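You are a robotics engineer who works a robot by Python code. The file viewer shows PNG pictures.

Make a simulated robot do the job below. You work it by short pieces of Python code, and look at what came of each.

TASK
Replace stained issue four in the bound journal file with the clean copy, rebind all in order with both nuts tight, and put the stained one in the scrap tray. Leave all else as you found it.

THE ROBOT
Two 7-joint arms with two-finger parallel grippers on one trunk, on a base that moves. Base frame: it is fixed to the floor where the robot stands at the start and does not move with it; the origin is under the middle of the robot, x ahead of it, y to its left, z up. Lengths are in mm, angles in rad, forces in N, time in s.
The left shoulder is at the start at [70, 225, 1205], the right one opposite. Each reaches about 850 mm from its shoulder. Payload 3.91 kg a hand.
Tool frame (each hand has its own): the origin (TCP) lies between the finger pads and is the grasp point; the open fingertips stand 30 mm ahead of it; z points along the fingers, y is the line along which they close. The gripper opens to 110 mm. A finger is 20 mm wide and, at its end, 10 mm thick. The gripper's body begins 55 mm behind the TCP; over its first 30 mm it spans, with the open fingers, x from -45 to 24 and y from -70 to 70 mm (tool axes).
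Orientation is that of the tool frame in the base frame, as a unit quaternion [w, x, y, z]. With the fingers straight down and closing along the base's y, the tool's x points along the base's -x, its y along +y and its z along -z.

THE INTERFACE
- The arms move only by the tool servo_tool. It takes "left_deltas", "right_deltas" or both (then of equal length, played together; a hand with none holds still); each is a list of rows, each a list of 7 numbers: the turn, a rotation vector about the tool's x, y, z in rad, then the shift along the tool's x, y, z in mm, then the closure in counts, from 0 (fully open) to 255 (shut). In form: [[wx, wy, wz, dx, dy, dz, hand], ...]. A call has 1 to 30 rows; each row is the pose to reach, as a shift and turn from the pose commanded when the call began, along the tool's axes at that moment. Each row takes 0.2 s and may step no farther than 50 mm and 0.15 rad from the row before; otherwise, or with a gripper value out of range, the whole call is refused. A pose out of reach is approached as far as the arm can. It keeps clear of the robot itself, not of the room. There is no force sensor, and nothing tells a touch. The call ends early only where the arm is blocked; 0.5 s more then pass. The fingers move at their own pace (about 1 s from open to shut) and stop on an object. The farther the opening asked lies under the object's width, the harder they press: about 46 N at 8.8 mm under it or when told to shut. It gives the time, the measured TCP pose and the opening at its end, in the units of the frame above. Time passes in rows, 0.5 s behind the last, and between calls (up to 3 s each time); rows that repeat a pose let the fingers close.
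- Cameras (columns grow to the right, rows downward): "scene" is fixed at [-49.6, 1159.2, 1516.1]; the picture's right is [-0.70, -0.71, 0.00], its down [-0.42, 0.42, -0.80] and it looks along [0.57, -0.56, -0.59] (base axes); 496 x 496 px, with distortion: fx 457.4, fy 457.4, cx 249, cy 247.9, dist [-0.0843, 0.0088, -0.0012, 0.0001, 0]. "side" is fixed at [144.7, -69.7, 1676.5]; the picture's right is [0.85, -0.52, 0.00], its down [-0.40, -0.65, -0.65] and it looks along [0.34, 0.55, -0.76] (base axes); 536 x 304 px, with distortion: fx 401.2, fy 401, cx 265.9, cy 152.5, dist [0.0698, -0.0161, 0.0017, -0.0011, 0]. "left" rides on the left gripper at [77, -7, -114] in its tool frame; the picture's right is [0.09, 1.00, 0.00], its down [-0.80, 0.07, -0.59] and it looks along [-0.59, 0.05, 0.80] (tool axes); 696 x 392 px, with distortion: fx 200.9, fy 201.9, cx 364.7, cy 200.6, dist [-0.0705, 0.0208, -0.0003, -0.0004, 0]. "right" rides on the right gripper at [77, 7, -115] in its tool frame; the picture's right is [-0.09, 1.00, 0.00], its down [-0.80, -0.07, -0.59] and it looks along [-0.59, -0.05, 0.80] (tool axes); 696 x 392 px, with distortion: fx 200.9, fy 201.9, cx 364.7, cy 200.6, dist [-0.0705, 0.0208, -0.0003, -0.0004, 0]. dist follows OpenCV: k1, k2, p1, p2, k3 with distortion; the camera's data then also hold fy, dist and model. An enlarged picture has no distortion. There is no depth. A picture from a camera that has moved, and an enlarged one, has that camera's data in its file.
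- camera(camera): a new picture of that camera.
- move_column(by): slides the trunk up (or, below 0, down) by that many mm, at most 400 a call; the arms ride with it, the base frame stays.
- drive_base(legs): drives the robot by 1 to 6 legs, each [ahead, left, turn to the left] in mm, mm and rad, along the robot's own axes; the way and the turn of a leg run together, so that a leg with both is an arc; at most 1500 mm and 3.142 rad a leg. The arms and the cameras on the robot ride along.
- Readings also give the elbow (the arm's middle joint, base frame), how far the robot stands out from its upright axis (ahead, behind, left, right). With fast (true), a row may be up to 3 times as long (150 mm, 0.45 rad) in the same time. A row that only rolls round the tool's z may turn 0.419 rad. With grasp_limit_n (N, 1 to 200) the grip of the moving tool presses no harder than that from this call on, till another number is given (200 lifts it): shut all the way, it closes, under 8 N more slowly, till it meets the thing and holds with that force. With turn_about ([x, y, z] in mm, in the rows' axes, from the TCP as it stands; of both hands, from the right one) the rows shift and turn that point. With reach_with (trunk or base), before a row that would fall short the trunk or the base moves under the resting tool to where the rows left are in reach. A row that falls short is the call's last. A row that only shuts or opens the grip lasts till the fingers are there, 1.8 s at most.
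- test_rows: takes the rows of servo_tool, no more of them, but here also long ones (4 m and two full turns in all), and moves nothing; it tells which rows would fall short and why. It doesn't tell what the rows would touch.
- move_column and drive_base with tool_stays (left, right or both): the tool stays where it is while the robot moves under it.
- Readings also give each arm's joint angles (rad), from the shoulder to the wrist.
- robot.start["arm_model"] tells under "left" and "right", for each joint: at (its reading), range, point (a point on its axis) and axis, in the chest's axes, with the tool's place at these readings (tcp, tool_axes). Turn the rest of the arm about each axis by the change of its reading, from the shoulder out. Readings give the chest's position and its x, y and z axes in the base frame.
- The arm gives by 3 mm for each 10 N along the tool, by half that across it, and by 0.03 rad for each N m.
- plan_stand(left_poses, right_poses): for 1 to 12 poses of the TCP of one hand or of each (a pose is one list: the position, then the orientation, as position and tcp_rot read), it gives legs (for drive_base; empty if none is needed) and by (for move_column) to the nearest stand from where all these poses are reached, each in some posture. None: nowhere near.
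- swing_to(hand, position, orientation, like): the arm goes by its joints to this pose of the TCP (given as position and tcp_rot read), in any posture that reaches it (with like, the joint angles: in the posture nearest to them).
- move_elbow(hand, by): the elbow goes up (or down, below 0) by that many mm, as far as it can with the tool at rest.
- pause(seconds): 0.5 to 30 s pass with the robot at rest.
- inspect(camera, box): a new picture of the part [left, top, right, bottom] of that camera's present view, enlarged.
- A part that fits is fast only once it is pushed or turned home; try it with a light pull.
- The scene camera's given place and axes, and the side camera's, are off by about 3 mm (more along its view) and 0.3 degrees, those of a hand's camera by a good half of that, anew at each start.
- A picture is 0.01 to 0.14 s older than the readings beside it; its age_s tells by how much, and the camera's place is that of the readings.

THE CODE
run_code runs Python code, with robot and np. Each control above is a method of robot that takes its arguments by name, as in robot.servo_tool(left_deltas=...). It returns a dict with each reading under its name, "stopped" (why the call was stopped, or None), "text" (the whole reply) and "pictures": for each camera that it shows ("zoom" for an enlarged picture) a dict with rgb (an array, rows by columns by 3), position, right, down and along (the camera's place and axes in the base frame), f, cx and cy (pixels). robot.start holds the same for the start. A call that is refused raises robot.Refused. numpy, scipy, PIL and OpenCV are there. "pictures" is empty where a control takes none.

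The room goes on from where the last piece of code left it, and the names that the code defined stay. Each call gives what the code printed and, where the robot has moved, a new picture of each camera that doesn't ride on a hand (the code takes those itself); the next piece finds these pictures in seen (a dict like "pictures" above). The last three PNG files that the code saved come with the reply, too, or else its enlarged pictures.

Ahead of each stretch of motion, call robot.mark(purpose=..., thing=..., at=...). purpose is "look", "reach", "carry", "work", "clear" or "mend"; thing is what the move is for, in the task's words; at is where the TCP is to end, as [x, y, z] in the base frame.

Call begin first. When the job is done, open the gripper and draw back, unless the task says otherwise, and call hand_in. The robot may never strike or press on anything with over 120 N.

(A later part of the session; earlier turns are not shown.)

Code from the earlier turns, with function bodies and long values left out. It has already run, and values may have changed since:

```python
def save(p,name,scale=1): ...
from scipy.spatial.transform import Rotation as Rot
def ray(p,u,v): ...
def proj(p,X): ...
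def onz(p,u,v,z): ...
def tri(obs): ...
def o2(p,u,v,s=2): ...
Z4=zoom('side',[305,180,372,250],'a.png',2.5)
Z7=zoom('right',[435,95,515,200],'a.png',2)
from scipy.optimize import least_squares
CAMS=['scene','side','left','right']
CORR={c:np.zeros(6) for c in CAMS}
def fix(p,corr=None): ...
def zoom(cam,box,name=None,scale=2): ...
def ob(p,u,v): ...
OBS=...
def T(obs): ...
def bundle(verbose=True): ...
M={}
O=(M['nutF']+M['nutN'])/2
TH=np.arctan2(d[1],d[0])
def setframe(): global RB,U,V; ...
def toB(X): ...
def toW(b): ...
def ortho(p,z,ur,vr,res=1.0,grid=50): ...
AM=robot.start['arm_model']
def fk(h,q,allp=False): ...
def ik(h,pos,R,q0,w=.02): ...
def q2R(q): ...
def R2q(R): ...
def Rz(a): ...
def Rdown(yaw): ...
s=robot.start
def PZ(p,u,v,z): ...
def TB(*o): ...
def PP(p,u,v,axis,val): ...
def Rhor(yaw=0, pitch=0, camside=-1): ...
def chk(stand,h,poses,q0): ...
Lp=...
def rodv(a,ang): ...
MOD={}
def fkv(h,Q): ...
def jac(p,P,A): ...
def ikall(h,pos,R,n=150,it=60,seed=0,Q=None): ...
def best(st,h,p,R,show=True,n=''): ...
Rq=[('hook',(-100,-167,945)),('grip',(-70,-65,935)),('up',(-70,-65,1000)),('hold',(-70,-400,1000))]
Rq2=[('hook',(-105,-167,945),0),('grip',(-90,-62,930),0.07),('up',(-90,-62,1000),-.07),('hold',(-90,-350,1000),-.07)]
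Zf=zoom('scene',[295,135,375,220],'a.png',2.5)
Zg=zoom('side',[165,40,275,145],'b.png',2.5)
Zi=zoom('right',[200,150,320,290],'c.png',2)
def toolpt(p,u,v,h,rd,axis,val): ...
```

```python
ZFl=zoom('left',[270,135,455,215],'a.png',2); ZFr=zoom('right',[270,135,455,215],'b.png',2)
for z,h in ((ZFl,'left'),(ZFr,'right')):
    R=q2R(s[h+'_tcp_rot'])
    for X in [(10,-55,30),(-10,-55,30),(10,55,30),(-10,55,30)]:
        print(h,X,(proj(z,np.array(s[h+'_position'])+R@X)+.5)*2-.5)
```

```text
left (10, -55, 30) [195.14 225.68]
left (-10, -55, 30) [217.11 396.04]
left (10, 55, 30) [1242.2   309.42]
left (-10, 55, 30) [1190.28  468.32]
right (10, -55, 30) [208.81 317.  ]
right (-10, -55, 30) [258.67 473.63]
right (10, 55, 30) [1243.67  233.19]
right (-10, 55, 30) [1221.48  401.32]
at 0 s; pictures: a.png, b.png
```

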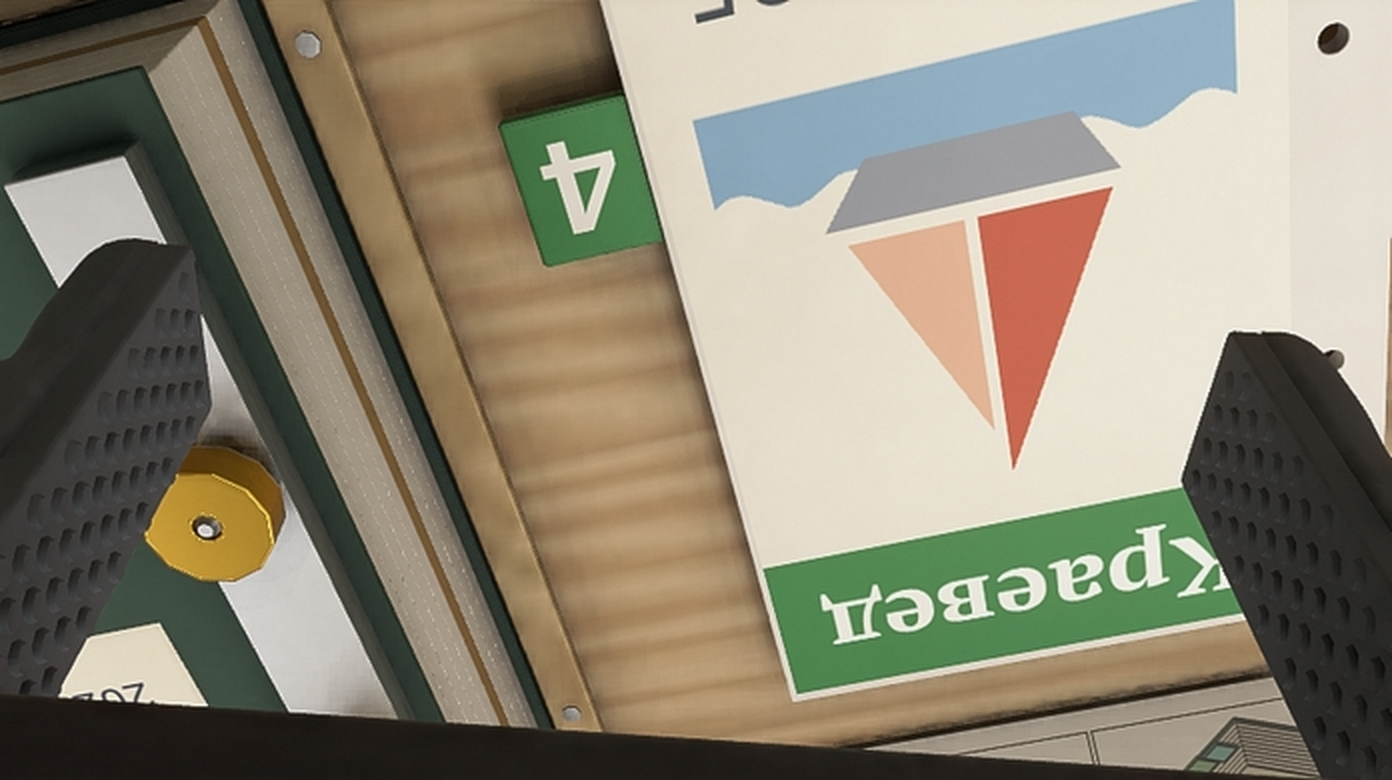

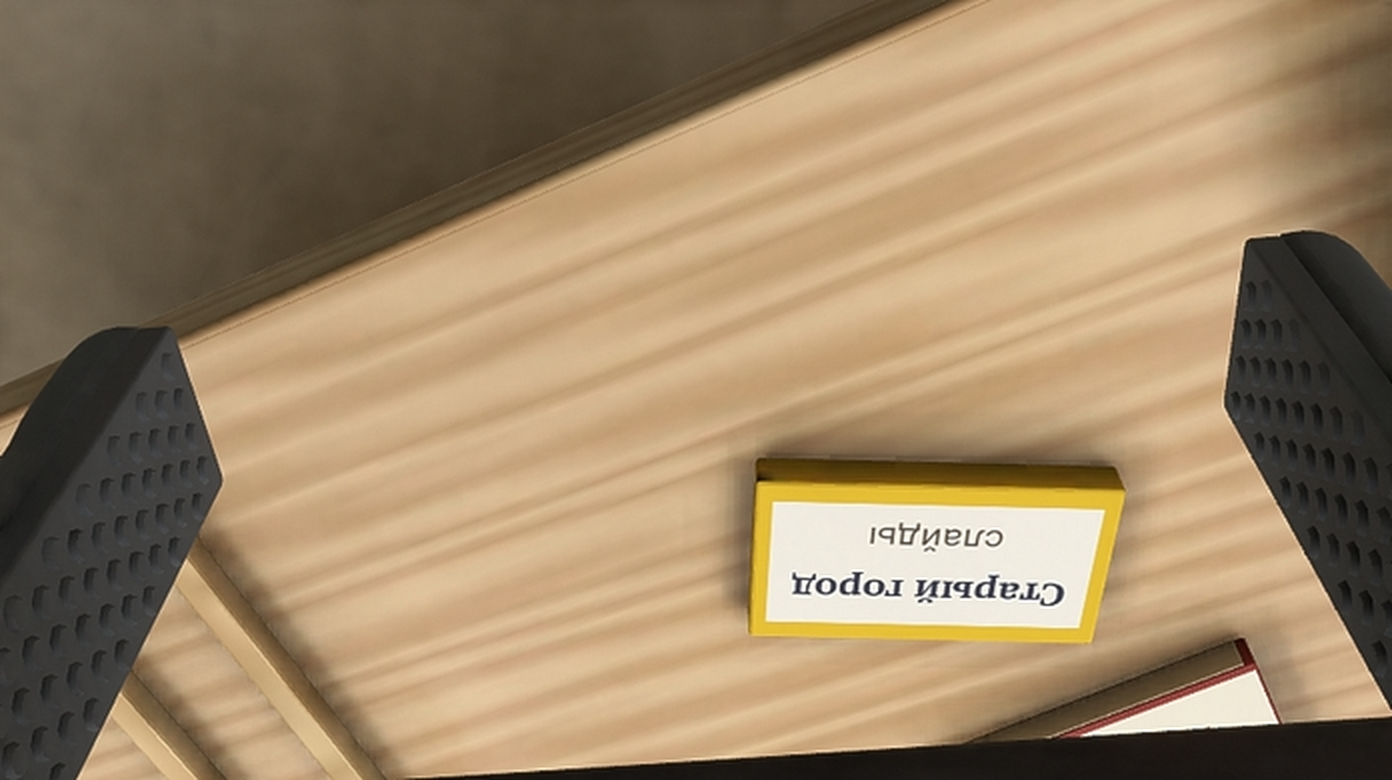

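```python
TOOLOBS=[]
def addtool(p,h,rd,items):
    for (sx,sy),(u,v) in items: TOOLOBS.append((ob(p,u,v),np.array(rd[h+'_position']),q2R(rd[h+'_tcp_rot']),sx,sy*rd[h+'_gripper_width']/2))
addtool(ZFl,'left',s,[((1,-1),(193,246)),((-1,-1),(211,410)),((1,1),(1228,332)),((-1,1),(1182,482))])
addtool(ZFr,'right',s,[((1,-1),(171,327)),((-1,-1),(223,481)),((1,1),(1245,240)),((-1,1),(1224,406))])
addtool(Zf,'left',s,[((1,-1),(842,875)),((-1,-1),(726,827))])
addtool(Zg,'left',s,[((1,1),(593,480)),((-1,1),(648,458))])
FT=np.array([9.7,29.3])
def bundle(verbose=True):
    global FT
    names=list(OBS); X0=np.array([T(OBS[n])[0] for n in names])
    sig={'scene':[3,3,5,.004,.004,.004],'side':[3,3,5,.004,.004,.004],'left':[1.5,1.5,2.5,.003,.003,.003],'right':[1.5,1.5,2.5,.003,.003,.003]}
    S=np.concatenate([sig[c] for c in CAMS])
    def res(x):
        corr={c:(x[:24]*S)[6*i:6*i+6] for i,c in enumerate(CAMS)}
        ft=x[24:26]; X=x[26:].reshape(-1,3); out=[x[:24],(ft-[9.8,29.6])/[.4,.6]]; cache={}
        def e1(p,u,v,Xi,s0):
            if id(p) not in cache: cache[id(p)]=fix(p,corr)
            q=cache[id(p)]; d=np.linalg.norm(Xi-q['position'])
            return (proj(q,Xi)-[u,v])*d/q['f']/np.hypot(s0,0.6*d/q['f'])
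        for n,Xi in zip(names,X):
            for p,u,v in OBS[n]: out.append(e1(p,u,v,Xi,.3))
        for (p,u,v),t,R,sx,y in TOOLOBS: out.append(e1(p,u,v,t+R@[sx*ft[0],y,ft[1]],.15 if p['cam'] in('left','right') else .4))
        return np.concatenate(out)
    x0=np.r_[np.concatenate([CORR[c] for c in CAMS])/S,FT,X0.ravel()]
    so=least_squares(res,x0,loss='soft_l1',f_scale=2)
    for i,c in enumerate(CAMS): CORR[c]=(so.x[:24]*S)[6*i:6*i+6]
    FT=so.x[24:26]
    for n,Xi in zip(names,so.x[26:].reshape(-1,3)): M[n]=Xi
    if verbose:
        print('rms',np.sqrt(np.mean(so.fun**2)),'tip',FT)
        for c in CAMS: print(c,CORR[c][:3],np.degrees(CORR[c][3:]))
for k in ['t10OF','t5ON','t5OF','t4ON','t4OF','t9ON','labFL']: OBS.pop(k)
bundle()
def reframe():
    global O,TH
    O=(M['nutF']+M['nutN'])/2; O[2]=0
    d=(M['barFR']+M['barFL']-M['barNL']-M['barNR']); TH=np.arctan2(d[1],d[0]); setframe(); print(O,np.degrees(TH))
reframe()
for n in OBS: print(n,toB(M[n]))
ST=(-545,-125,80)
def cpos(st): return np.array([st[0]+1.4,st[1]+2.5,1204+st[2]])
for h,p,R in [('left',(-90,0,1090),Rdown(0)),('right',(-240,-200,1040),Rhor(0,0,1))]:
    Q,mg,E=ikall(h,np.array(p)-cpos(ST),R,n=300)
    for i in np.argsort(-mg)[:60:6]: print(h,'%.2f'%mg[i],Q[i],(E[i]+cpos(ST)).round())
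```

```text
rms 0.5553310254319392 tip [ 9.61 29.34]
scene [ 0.7  -2.54 -2.74] [-0.07 -0.02 -0.3 ]
side [-0.56  2.34 -1.08] [-0.01 -0.02  0.05]
left [ 0.59 -1.3  -2.1 ] [-0.02  0.09 -0.07]
right [ 2.1  -1.25  5.37] [ 0.01 -0.03 -0.11]
[523.43 423.98   0.  ] 18.675370955287676
nutF [ 40.17   0.05 958.82]
nutN [-40.17  -0.05 959.04]
covNL [-121.23   17.7   933.73]
covNR [-121.36 -155.27  934.48]
barNL [-109.73   12.04  943.15]
barNR [-109.84  -11.84  943.44]
barFL [110.12  11.76 943.38]
barFR [109.15 -11.56 944.11]
cleanNR [-132.33   93.99  877.12]
cleanNL [-132.27  258.47  877.15]
cleanFR [101.9   93.98 877.28]
holeN [-55.07 245.02 877.32]
holeF [ 25.1  245.6  877.79]
sail [ 37.63 165.38 878.01]
ctabON [-79.01  64.44 875.7 ]
ctabOF [-43.56  63.71 874.66]
screwNL [-102.46   25.58  864.32]
screwFL [102.95  25.03 863.3 ]
screwNR [-103.1  -163.46  865.12]
t10ON [-109.82 -180.88  929.62]
labNL [ -4.36 -34.29 934.82]
labNR [  -4.99 -134.64  935.03]
labFR [  65.36 -134.66  934.84]
frameNL [-135.96   32.42  862.11]
frameNR [-136.43 -169.69  861.83]
left 0.34 [ 2.26  0.47 -2.22  1.89 -1.09  0.49  2.91] [-259.  220. 1453.]
left 0.14 [ 2.07  0.55 -1.98  1.86 -1.33  0.37  2.83] [-242.  242. 1407.]
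left 0.00 [ 1.94  0.59 -1.8   1.83 -1.47  0.29  2.79] [-233.  250. 1375.]
left 0.00 [ 1.94  0.59 -1.8   1.83 -1.47  0.29  2.79] [-233.  250. 1375.]
left 0.00 [ 1.94  0.59 -1.8   1.83 -1.47  0.29  2.79] [-233.  250. 1375.]
left 0.00 [ 1.94  0.59 -1.8   1.83 -1.47  0.29  2.79] [-233.  250. 1375.]
left 0.00 [ 1.94  0.59 -1.8   1.83 -1.47  0.29  2.79] [-233.  250. 1375.]
left 0.00 [ 1.94  0.59 -1.8   1.83 -1.47  0.29  2.79] [-233.  250. 1375.]
left 0.00 [ 1.94  0.59 -1.8   1.83 -1.47  0.29  2.79] [-233.  250. 1375.]
left 0.00 [ 2.51  0.25 -2.57  1.95 -0.64  0.63  3.1 ] [-292.  163. 1513.]
right 0.20 [-0.44  0.5  -1.27  2.31  1.25  0.22  1.34] [-587. -476. 1033.]
right 0.18 [-0.4   0.5  -1.3   2.31  1.28  0.21  1.35] [-579. -478. 1031.]
right 0.17 [-0.71  0.39 -1.01  2.34  0.94  0.3   1.28] [-655. -448. 1061.]
right 0.17 [-0.38  0.51 -1.32  2.31  1.3   0.2   1.35] [-574. -479. 1030.]
right 0.15 [-0.97  0.2  -0.78  2.36  0.59  0.37  1.19] [-714. -396. 1103.]
right 0.13 [-1.03  0.14 -0.73  2.36  0.49  0.38  1.16] [-725. -380. 1115.]
right 0.07 [-1.08  0.08 -0.68  2.37  0.39  0.39  1.13] [-735. -362. 1128.]
right 0.04 [-0.25  0.53 -1.44  2.3   1.42  0.16  1.37] [-542. -484. 1022.]
right 0.00 [-1.15 -0.01 -0.62  2.37  0.25  0.41  1.09] [-744. -336. 1146.]
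right 0.00 [-0.21  0.53 -1.48  2.29  1.47  0.14  1.38] [-531. -485. 1020.]
at 0 s; pictures: none, as the robot has not moved
```

```python
ST=(-560,-125,80)
def near(h,p,R,qref,st):
    Q,mg,E=ikall(h,np.array(p)-cpos(st),R,Q=np.array([qref],float)); return Q[0]
qL=near('left',(-60,0,1080),Rdown(0.75),[2.1,.4,-2.15,1.7,-1.1,.45,-2.8],ST); print(qL)
qR=near('right',(-215,-200,1035),Rhor(0,0,1),[-.3,.35,-1.05,2.2,1.0,.1,1.35],ST); print(qR)
for h,q1 in (('left',qL),('right',qR)):
    q0=np.array(s[h+'_joint angles']); Q=q0+np.linspace(0,1,11)[:,None]*(q1-q0)
    p,R,P,A=fkv(h,Q)
    for i in range(11): print(h,(p[i]+cpos(ST)).round(),R[i][:,2],(P[i,3]+cpos(ST)).round())
```

```text
[ 2.14  0.42 -2.17  1.69 -1.17  0.47 -2.76]
[-0.46  0.42 -1.08  2.28  1.09  0.13  1.35]
left [-177.  375. 1172.] [ 0.  0. -1.] [-471.  335. 1471.]
left [-194.  383. 1133.] [ 0.07 -0.17 -0.98] [-502.  367. 1423.]
left [-191.  359. 1087.] [ 0.12 -0.34 -0.93] [-510.  388. 1367.]
left [-171.  309. 1049.] [ 0.13 -0.49 -0.86] [-495.  399. 1314.]
left [-144.  239. 1026.] [ 0.09 -0.61 -0.79] [-460.  398. 1273.]
left [-120.  162. 1021.] [ 0.01 -0.67 -0.75] [-411.  387. 1250.]
left [-104.   89. 1027.] [-0.08 -0.66 -0.75] [-357.  366. 1250.]
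left [ -97.   30. 1037.] [-0.16 -0.58 -0.8 ] [-307.  336. 1272.]
left [ -92.   -7. 1046.] [-0.18 -0.44 -0.88] [-269.  298. 1313.]
left [ -82.  -16. 1058.] [-0.12 -0.24 -0.96] [-249.  255. 1368.]
left [ -60.    0. 1080.] [-0.  0. -1.] [-250.  207. 1427.]
right [-127.  -62. 1197.] [ 0.01  0.   -1.  ] [-310. -314. 1520.]
right [-197.   -3. 1118.] [-0.28  0.2  -0.94] [-249. -327. 1458.]
right [-283.   51. 1090.] [-0.55  0.39 -0.74] [-208. -341. 1381.]
right [-356.   93. 1112.] [-0.72  0.57 -0.4 ] [-192. -355. 1296.]
right [-391.  116. 1166.] [-0.72  0.69  0.  ] [-202. -369. 1209.]
right [-379.  117. 1224.] [-0.53  0.75  0.39] [-236. -384. 1130.]
right [-330.   93. 1259.] [-0.18  0.73  0.65] [-292. -398. 1065.]
right [-263.   44. 1252.] [0.24 0.64 0.73] [-365. -413. 1019.]
right [-209.  -25. 1203.] [0.64 0.47 0.61] [-446. -428.  997.]
right [-188. -108. 1122.] [0.91 0.25 0.34] [-530. -442. 1000.]
right [-215. -200. 1035.] [ 1. -0.  0.] [-607. -457. 1027.]
at 0 s; pictures: none, as the robot has not moved
```

```python
LAST={}
def rep(r,joints=True):
    global LAST
    LAST=r
    print('t',r['time'],'stopped:',r['stopped'])
    for h in ('left','right'):
        R=RB.T@q2R(r[h+'_tcp_rot'])
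        print(' ',h,toB(r[h+'_position']),'z',R[:,2].round(3),'x',R[:,0].round(3),'w',r[h+'_gripper_width'],np.array(r[h+'_joint angles']) if joints else '')
def mark(purpose,thing,b): robot.mark(purpose=purpose,thing=thing,at=[round(float(x),1) for x in toW(b)])
mark('reach','upper issues of the journal file',(-215,-200,1035))
r=robot.move_column(by=80); rep(r)
x,y,hd=r['robot x, y, heading']
pos=np.array([x,y,0])+Rz(hd)@[345,-75,1035]
try:
    r=robot.swing_to(hand='right',position=pos.tolist(),orientation=R2q(Rz(hd)@Rhor(0,0,1)),like=qR.tolist()); rep(r); print(r['text'])
except robot.Refused as e: print('refused',e)
```

```text
t 1.5 stopped: None
  left [-102.14  118.57 1166.9 ] z [-0.01 -0.   -1.  ] x [-0.95  0.32  0.  ] w 110.2 [-0.01  2.24 -0.12  1.75 -1.3   0.64  1.81]
  right [-194.14 -311.94 1192.3 ] z [-0. -0. -1.] x [-0.95  0.32  0.  ] w 110.1 [ 2.51 -0.07 -2.13  1.59 -0.9   0.93 -3.  ]
t 8.6 stopped: None
  left [-102.08  118.76 1167.  ] z [-0. -0. -1.] x [-0.95  0.32  0.  ] w 110.2 [-0.03  2.24 -0.11  1.74 -1.29  0.64  1.8 ]
  right [-324.77 -416.41 1034.9 ] z [ 0.95 -0.32  0.  ] x [ 0.32  0.95 -0.  ] w 110.1 [-0.46  0.43 -1.08  2.28  1.09  0.14  1.36]
time: 8.6
left_position: [388.7, 503.8, 1167.0]
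left_tcp_rot: [-0.001, -0.001, 1.0, -0.001]
left_gripper_width: 110.2
left_joint angles: [-0.026, 2.244, -0.113, 1.744, -1.295, 0.639, 1.805]
left_elbow: [93.3, 461.2, 1472.0]
right_position: [349.1, -74.5, 1034.9]
right_tcp_rot: [0.501, 0.499, 0.5, 0.5]
right_gripper_width: 110.1
right_joint angles: [-0.461, 0.426, -1.08, 2.278, 1.086, 0.143, 1.358]
right_elbow: [-47.1, -331.5, 1028.6]
trunk travel left (down, up): [-780.0, 160.0]
robot x, y, heading: [2.5, -0.0, 0.002]
stands out: [433.0, 265.0, 573.0, 404.0]
chest position: [2.8, 2.3, 1286.0]
chest axes: [[1.0, 0.0, -0.0017], [0.0, 1.0, -0.0016], [0.0017, 0.0016, 1.0]]
at 9 s; pictures: scene, side
```

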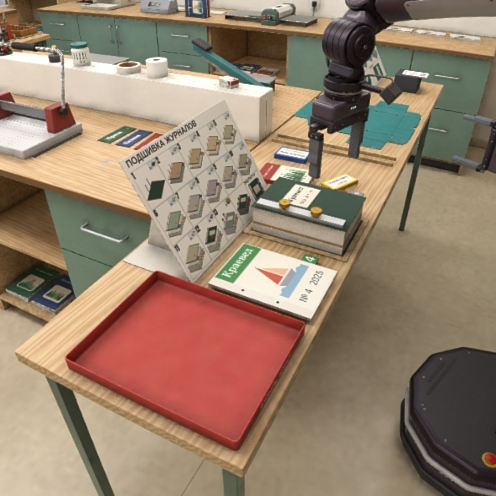

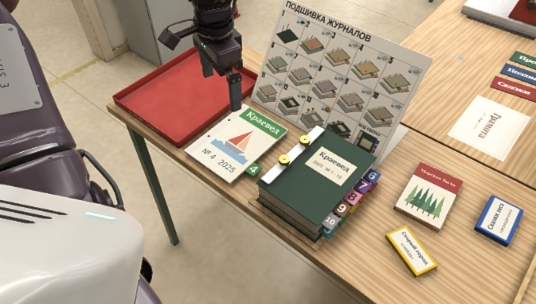

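```python
REF={}
REF['side']=zoom('side',[250,120,390,245]); REF['scene']=zoom('scene',[245,170,375,270])
REF['side_nuts']=zoom('side',[262,128,332,175],'a.png',2.5); REF['scene_nuts']=zoom('scene',[262,180,342,235],'b.png',2.5)
REF['full_scene']=seen['scene']; REF['full_side']=seen['side']
x,y,hd=r['robot x, y, heading']
tgt=toW((ST[0],ST[1],0)); dth=TH-hd
d=Rz(-hd-dth/2)@(tgt-[x,y,0])/np.sinc(dth/2/np.pi)
print(d,dth)
mark('reach','near nut',(-60,0,1120))
r=robot.drive_base(legs=[[float(d[0]),float(d[1]),float(dth)]]); rep(r); print(r['robot x, y, heading'],toB([*r['robot x, y, heading'][:2],0]))
qL=near('left',(-60,0,1120),Rdown(0.75),qL,ST)
try:
    r=robot.swing_to(hand='left',position=toW((-60,0,1120)).tolist(),orientation=R2q(RB@Rdown(0.75)),like=qL.tolist()); rep(r)
except robot.Refused as e: print('refused',e)
```

```text
[ 50.86 120.11   0.  ] 0.32394671220108867
t 10.6 stopped: None
  left [-173.97  378.56 1167.8 ] z [-0.   -0.01 -1.  ] x [-1.  0.  0.] w 110.2 [-0.02  2.24 -0.11  1.75 -1.29  0.64  1.81]
  right [-215.51 -198.74 1035.5 ] z [1. 0. 0.] x [-0.  1. -0.] w 110.1 [-0.46  0.43 -1.08  2.28  1.09  0.14  1.36]
[29.6, 126.6, 0.325] [-563.05 -123.6     0.  ]
t 16.9 stopped: None
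  left [ -59.95   -0.2  1119.6 ] z [ 0.  0. -1.] x [-0.73 -0.68 -0.  ] w 110.2 [ 2.21  0.43 -2.13  1.68 -1.25  0.54 -2.79]
  right [-215.23 -198.83 1034.5 ] z [1. 0. 0.] x [-0.  1. -0.] w 110.1 [-0.46  0.42 -1.09  2.28  1.09  0.15  1.35]
at 17 s; pictures: scene, side, a.png, b.png
```

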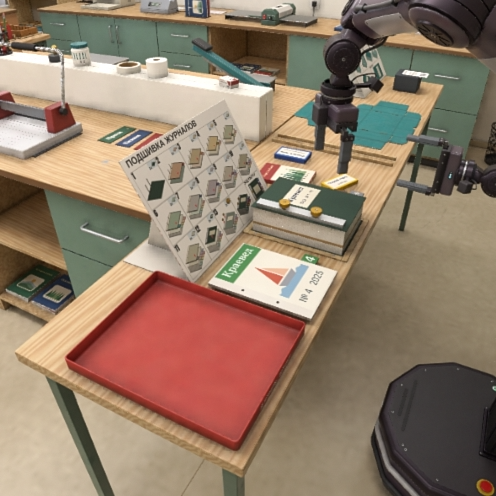

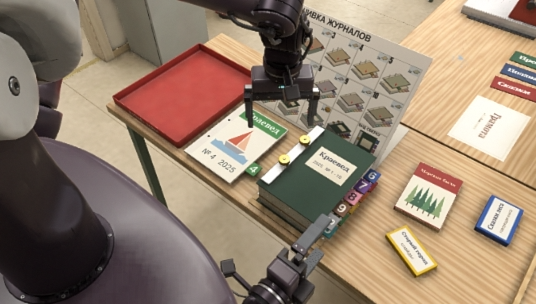

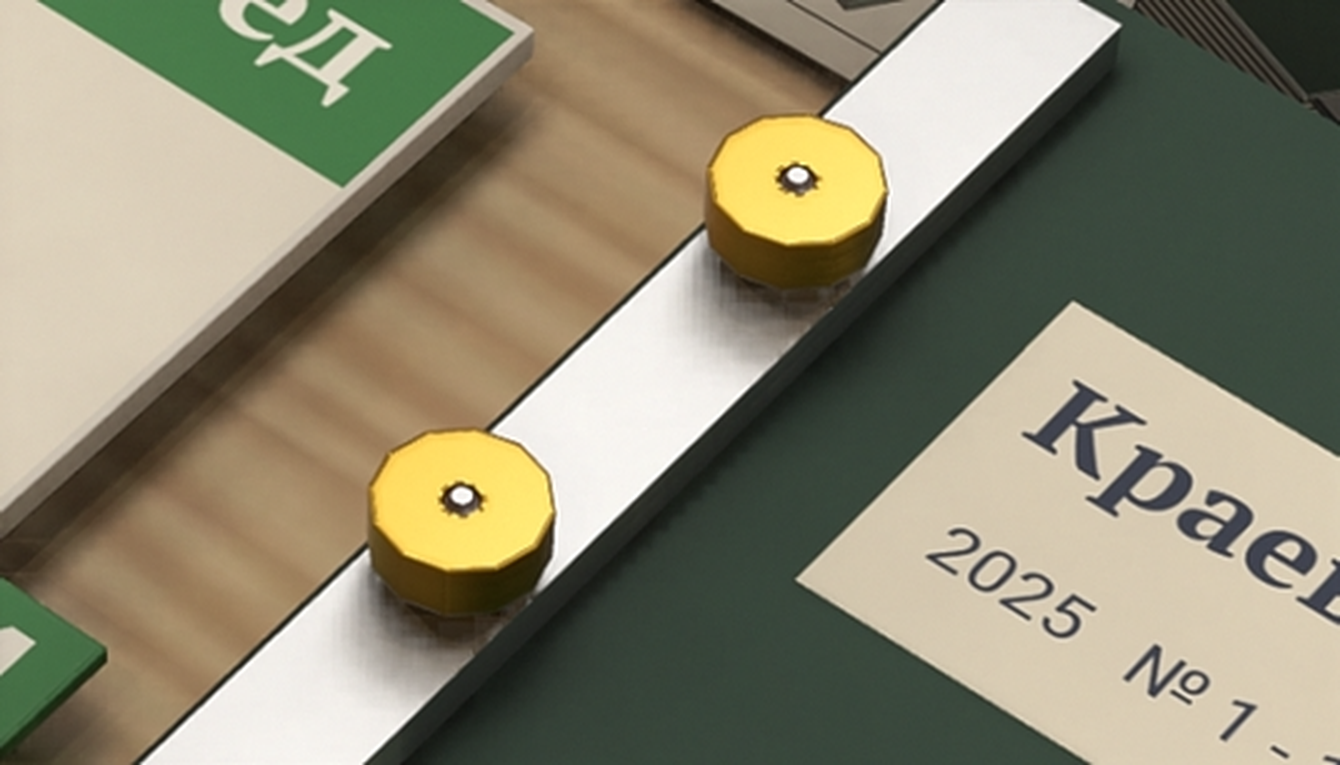

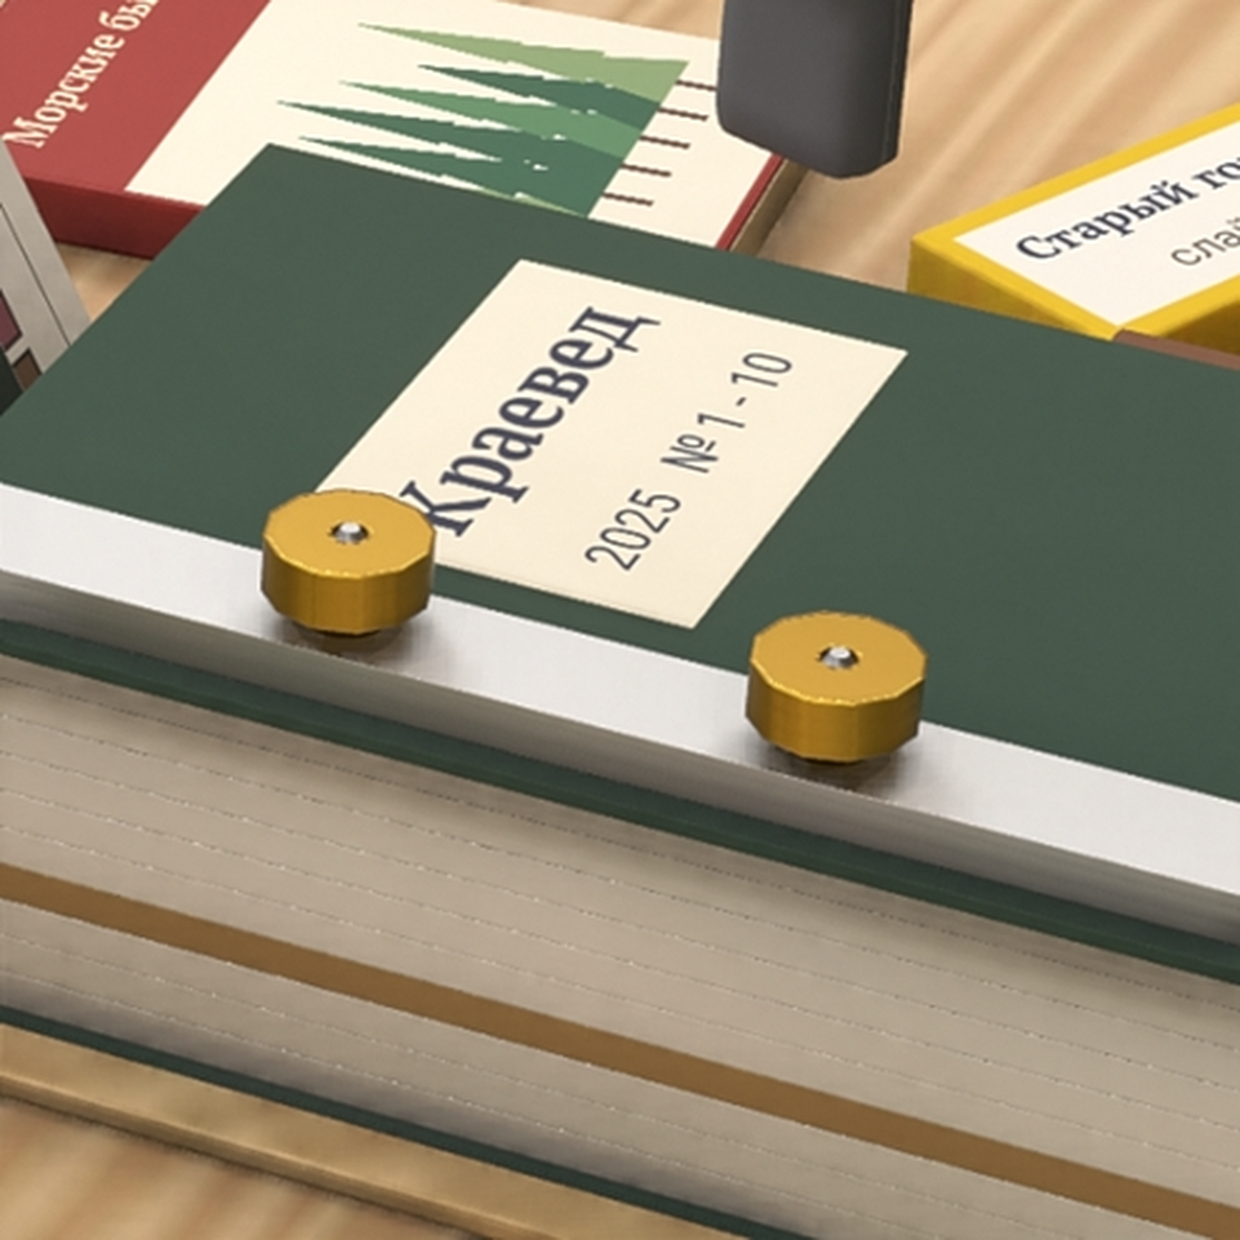

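```python
def pic(cam,name=None,scale=2):
    p=robot.camera(camera=cam)['pictures'][cam]; p['cam']=cam; p['s']=scale
    if name: save(p,name,scale)
    return p
def look(cam,pts,name=None,scale=2,pad=8,show=None):
    p=pic(cam); px=np.atleast_2d(proj(fix(p),toW(np.atleast_2d(pts))))
    H,W=p['rgb'].shape[:2]
    l,t=px.min(0)-pad; r_,b=px.max(0)+pad
    z=zoom(cam,[max(l,0),max(t,0),min(r_,W),min(b,H)],name,scale)
    if show:
        for n in show:
            X=M[n] if isinstance(n,str) else toW(n)
            print(cam,n,((proj(fix(z),X)+.5)*scale-.5).round())
    return z
rd=LAST
A1=look('left',[(-125,20,934),(-125,-150,934),(60,20,950),(60,-100,950)],'a.png',show=['nutN','nutF','covNL','barNL','barNR','labNL'])
A2=look('right',[(-121,-120,934),(-121,-185,860),(-121,-120,860),(110,-182,930)],'b.png',show=['covNR','t10ON','frameNR','labNR'])
A3=pic('right','c.png')
```

```text
left nutN [788. 565.]
left nutF [643. 700.]
left covNL [992. 424.]
left barNL [960. 440.]
left barNR [917. 381.]
left labNL [661. 540.]
right covNR [857. 423.]
right t10ON [939. 606.]
right frameNR [285. 629.]
right labNR [1113.  157.]
at 17 s; pictures: a.png, b.png, c.png
```

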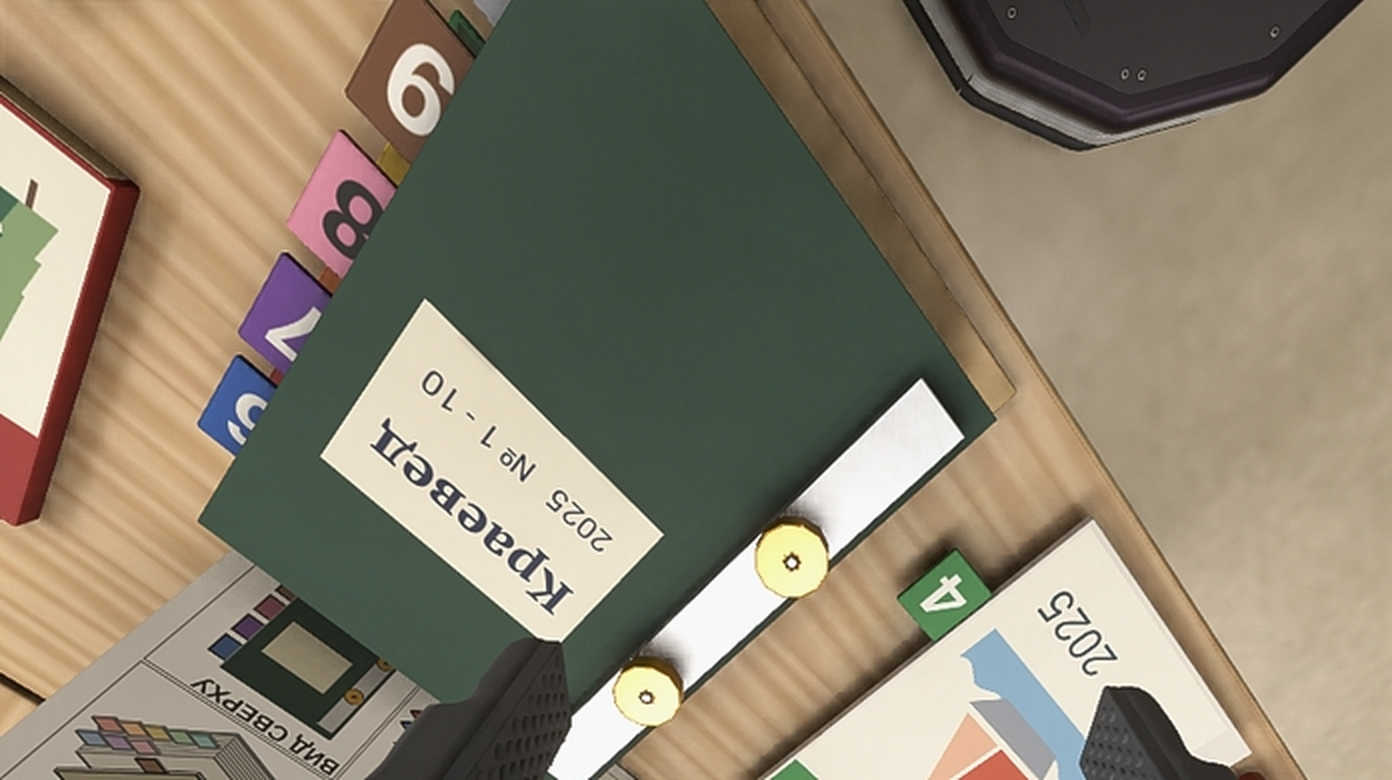

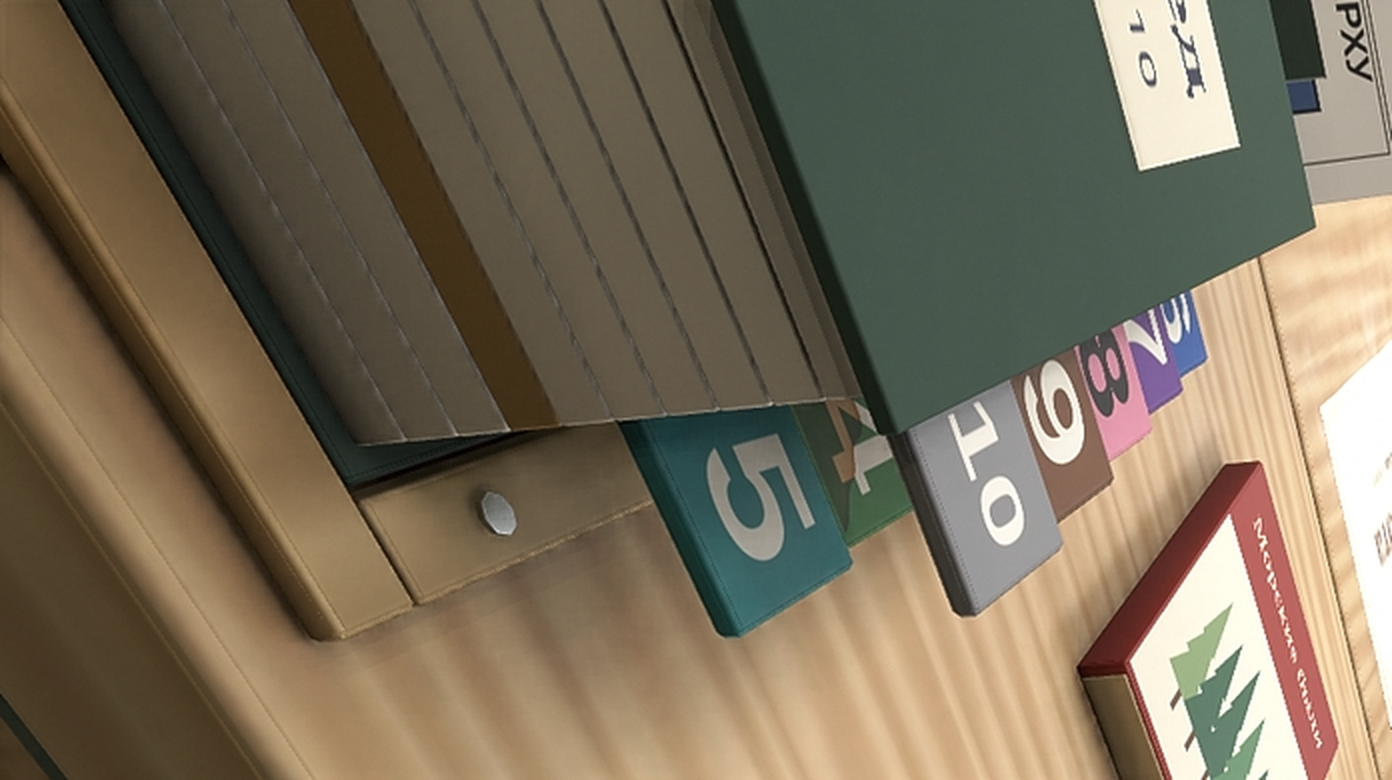

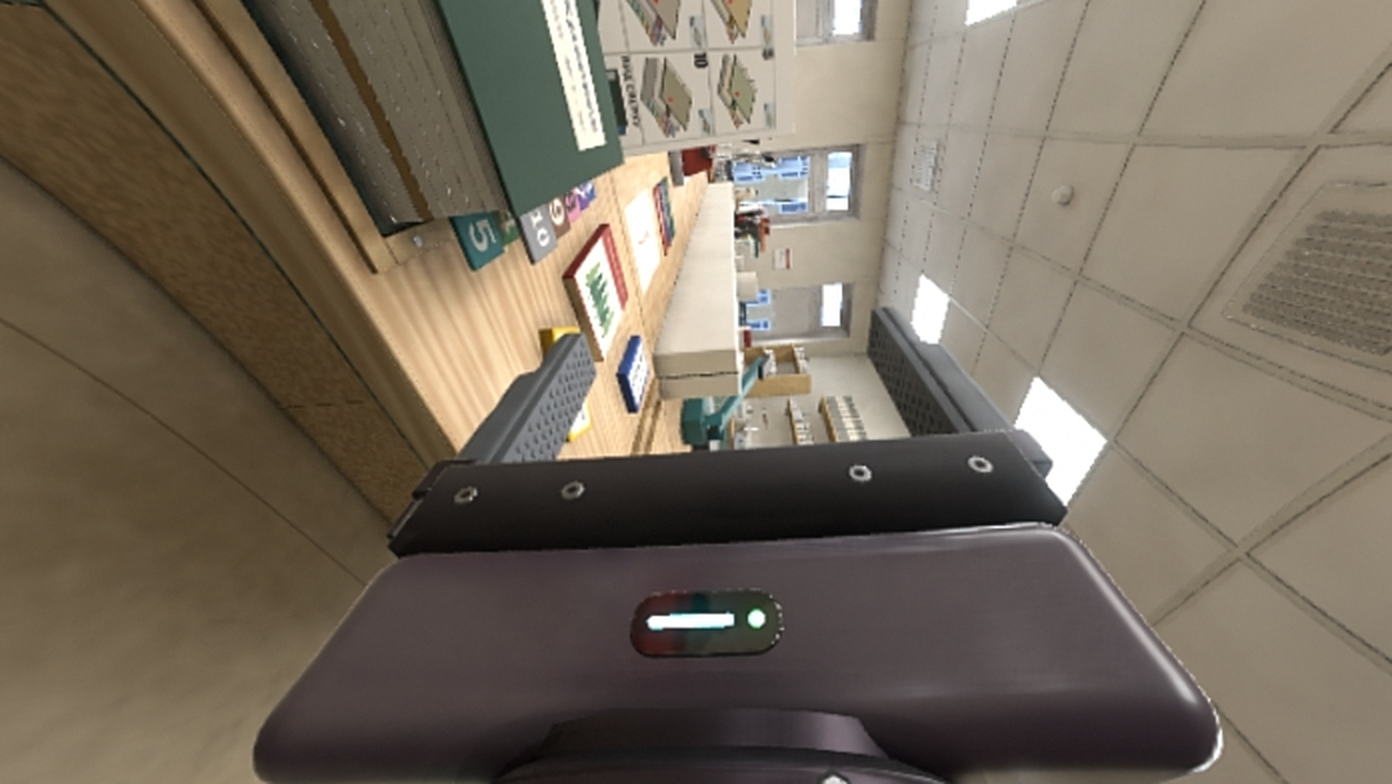

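```python
def add(p,d):
    for n,(u,v) in d.items(): OBS.setdefault(n,[]).append(ob(p,u,v))
add(A1,dict(nutN=(792,562),nutF=(646,697),covNL=(996,418),barNL=(964,437),barNR=(921,378),labNL=(664,535),labNR=(426,298),labFR=(320,456),covFR=(198,521),cleanNR=(1091,519),ctabON=(953,548),ctabOF=(898,597),frameNL=(1016,391)))
add(A2,dict(covNR=(894,433),t10ON=(974,615),labNR=(1140,171),labFR=(1241,147),covFR=(1316,227),screwNR=(499,513),t5ON=(738,635)))
add(REF['scene_nuts'],dict(nutF=(349,532),nutN=(838,656),labFR=(521,259),labNR=(908,352),labNL=(694,628),covFR=(270,143)))
add(REF['side_nuts'],dict(nutF=(797,178),nutN=(462,498),labNL=(796,579),barFR=(1121,25),cleanFR=(533,30)))
add(Z4,dict(t5ON=(567,633)));add(Z7,dict(t5ON=(553,277)))
bundle(); reframe()
for n in OBS: print(n,toB(M[n]),T(OBS[n])[1])
B1=look('side',[(-185,-199,1090),(-185,-199,980),(-300,-199,1035)],'a.png',2.5)
B2=look('scene',[(-185,-199,1100),(-185,-199,970),(-300,-199,1035)],'b.png',2.5)
B3=look('scene',[(-60,-70,1089),(-60,70,1089),(-60,0,1180)],'c.png',2.5)
for z,h in ((B1,'right'),(B2,'right'),(B3,'left')):
    R=q2R(rd[h+'_tcp_rot'])
    for X in [(9.6,-55,29.3),(-9.6,-55,29.3),(9.6,55,29.3),(-9.6,55,29.3)]:
        print(z['cam'],h,X,((proj(fix(z),np.array(rd[h+'_position'])+R@X)+.5)*2.5-.5).round())
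```

```text
rms 0.7419390570850002 tip [ 9.63 27.47]
scene [-3.79  0.83 -0.57] [ 0.25  0.31 -0.32]
side [-1.54  0.28 -2.98] [-0.1   0.07  0.11]
left [ 1.76 -0.14 -3.87] [-0.02 -0.31 -0.16]
right [2.43 0.22 3.53] [ 0.14 -0.17 -0.09]
[522.96 422.6    0.  ] 18.470819888949435
nutF [ 39.99   0.06 961.31] [0.15 0.65 0.64 0.27 0.13 0.13 0.06]
nutN [-39.99  -0.06 961.45] [0.39 0.71 0.27 0.54 0.99 0.46 0.3  0.12]
covNL [-121.13   17.34  936.24] [0.76 0.54 0.23 0.89 0.22 0.56]
covNR [-121.27 -155.59  937.98] [0.38 0.24 0.15 0.33 0.17]
barNL [-109.52   11.91  945.58] [0.71 0.67 0.2  0.43 0.32]
barNR [-109.62  -11.99  946.  ] [0.28 0.43 0.25 0.22 0.4 ]
barFL [109.79  11.72 945.92] [0.33 0.33]
barFR [108.92 -11.79 946.6 ] [0.43 0.78 0.51 0.25]
cleanNR [-132.01   93.5   879.16] [0.42 0.5  0.4  0.94]
cleanNL [-132.26  258.1   878.83] [0.24 0.35 0.3 ]
cleanFR [101.55  93.72 879.7 ] [0.25 0.39 0.55 0.93 0.31]
holeN [-55.22 244.71 879.13] [0.47 0.44 0.65]
holeF [ 24.73 245.41 879.69] [0.05 0.05]
sail [ 37.29 165.13 880.14] [0.23 0.18 0.41 0.2 ]
ctabON [-78.72  63.8  877.84] [0.32 0.94 0.7  1.43]
ctabOF [-43.74  63.45 877.29] [0.58 0.49 0.41 0.33]
screwNL [-102.38   25.17  867.1 ] [0.07 0.07]
screwFL [102.34  25.04 866.43] [0.05 0.05]
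screwNR [-103.13 -163.65  868.81] [0.32 0.3  0.02]
t10ON [-109.89 -181.21  933.51] [0.37 0.16 0.09 0.27]
labNL [ -5.24 -35.01 938.08] [0.45 0.24 0.42 0.2  0.26]
labNR [  -5.47 -134.87  938.55] [0.3  0.19 0.37 0.66 0.45 0.05]
labFR [  64.72 -134.91  938.53] [0.1  0.44 0.28 0.29 0.14]
frameNL [-135.85   31.94  864.87] [0.62 0.51 0.56 0.37 0.23]
frameNR [-136.35 -169.84  865.86] [0.09 0.09]
covFR [ 120.44 -154.86  938.06] [0.14 0.17 0.05]
t5ON [-109.93 -181.06  899.  ] [0.34 0.85 0.51]
side right (9.6, -55, 29.3) [778. 335.]
side right (-9.6, -55, 29.3) [858. 392.]
side right (9.6, 55, 29.3) [835.  44.]
side right (-9.6, 55, 29.3) [925. 105.]
scene right (9.6, -55, 29.3) [ 140. 1018.]
scene right (-9.6, -55, 29.3) [168. 962.]
scene right (9.6, 55, 29.3) [301. 303.]
scene right (-9.6, 55, 29.3) [328. 253.]
scene left (9.6, -55, 29.3) [507. 660.]
scene left (-9.6, -55, 29.3) [368. 677.]
scene left (9.6, 55, 29.3) [ 886. 1038.]
scene left (-9.6, 55, 29.3) [ 737. 1058.]
at 17 s; pictures: a.png, b.png, c.png
```

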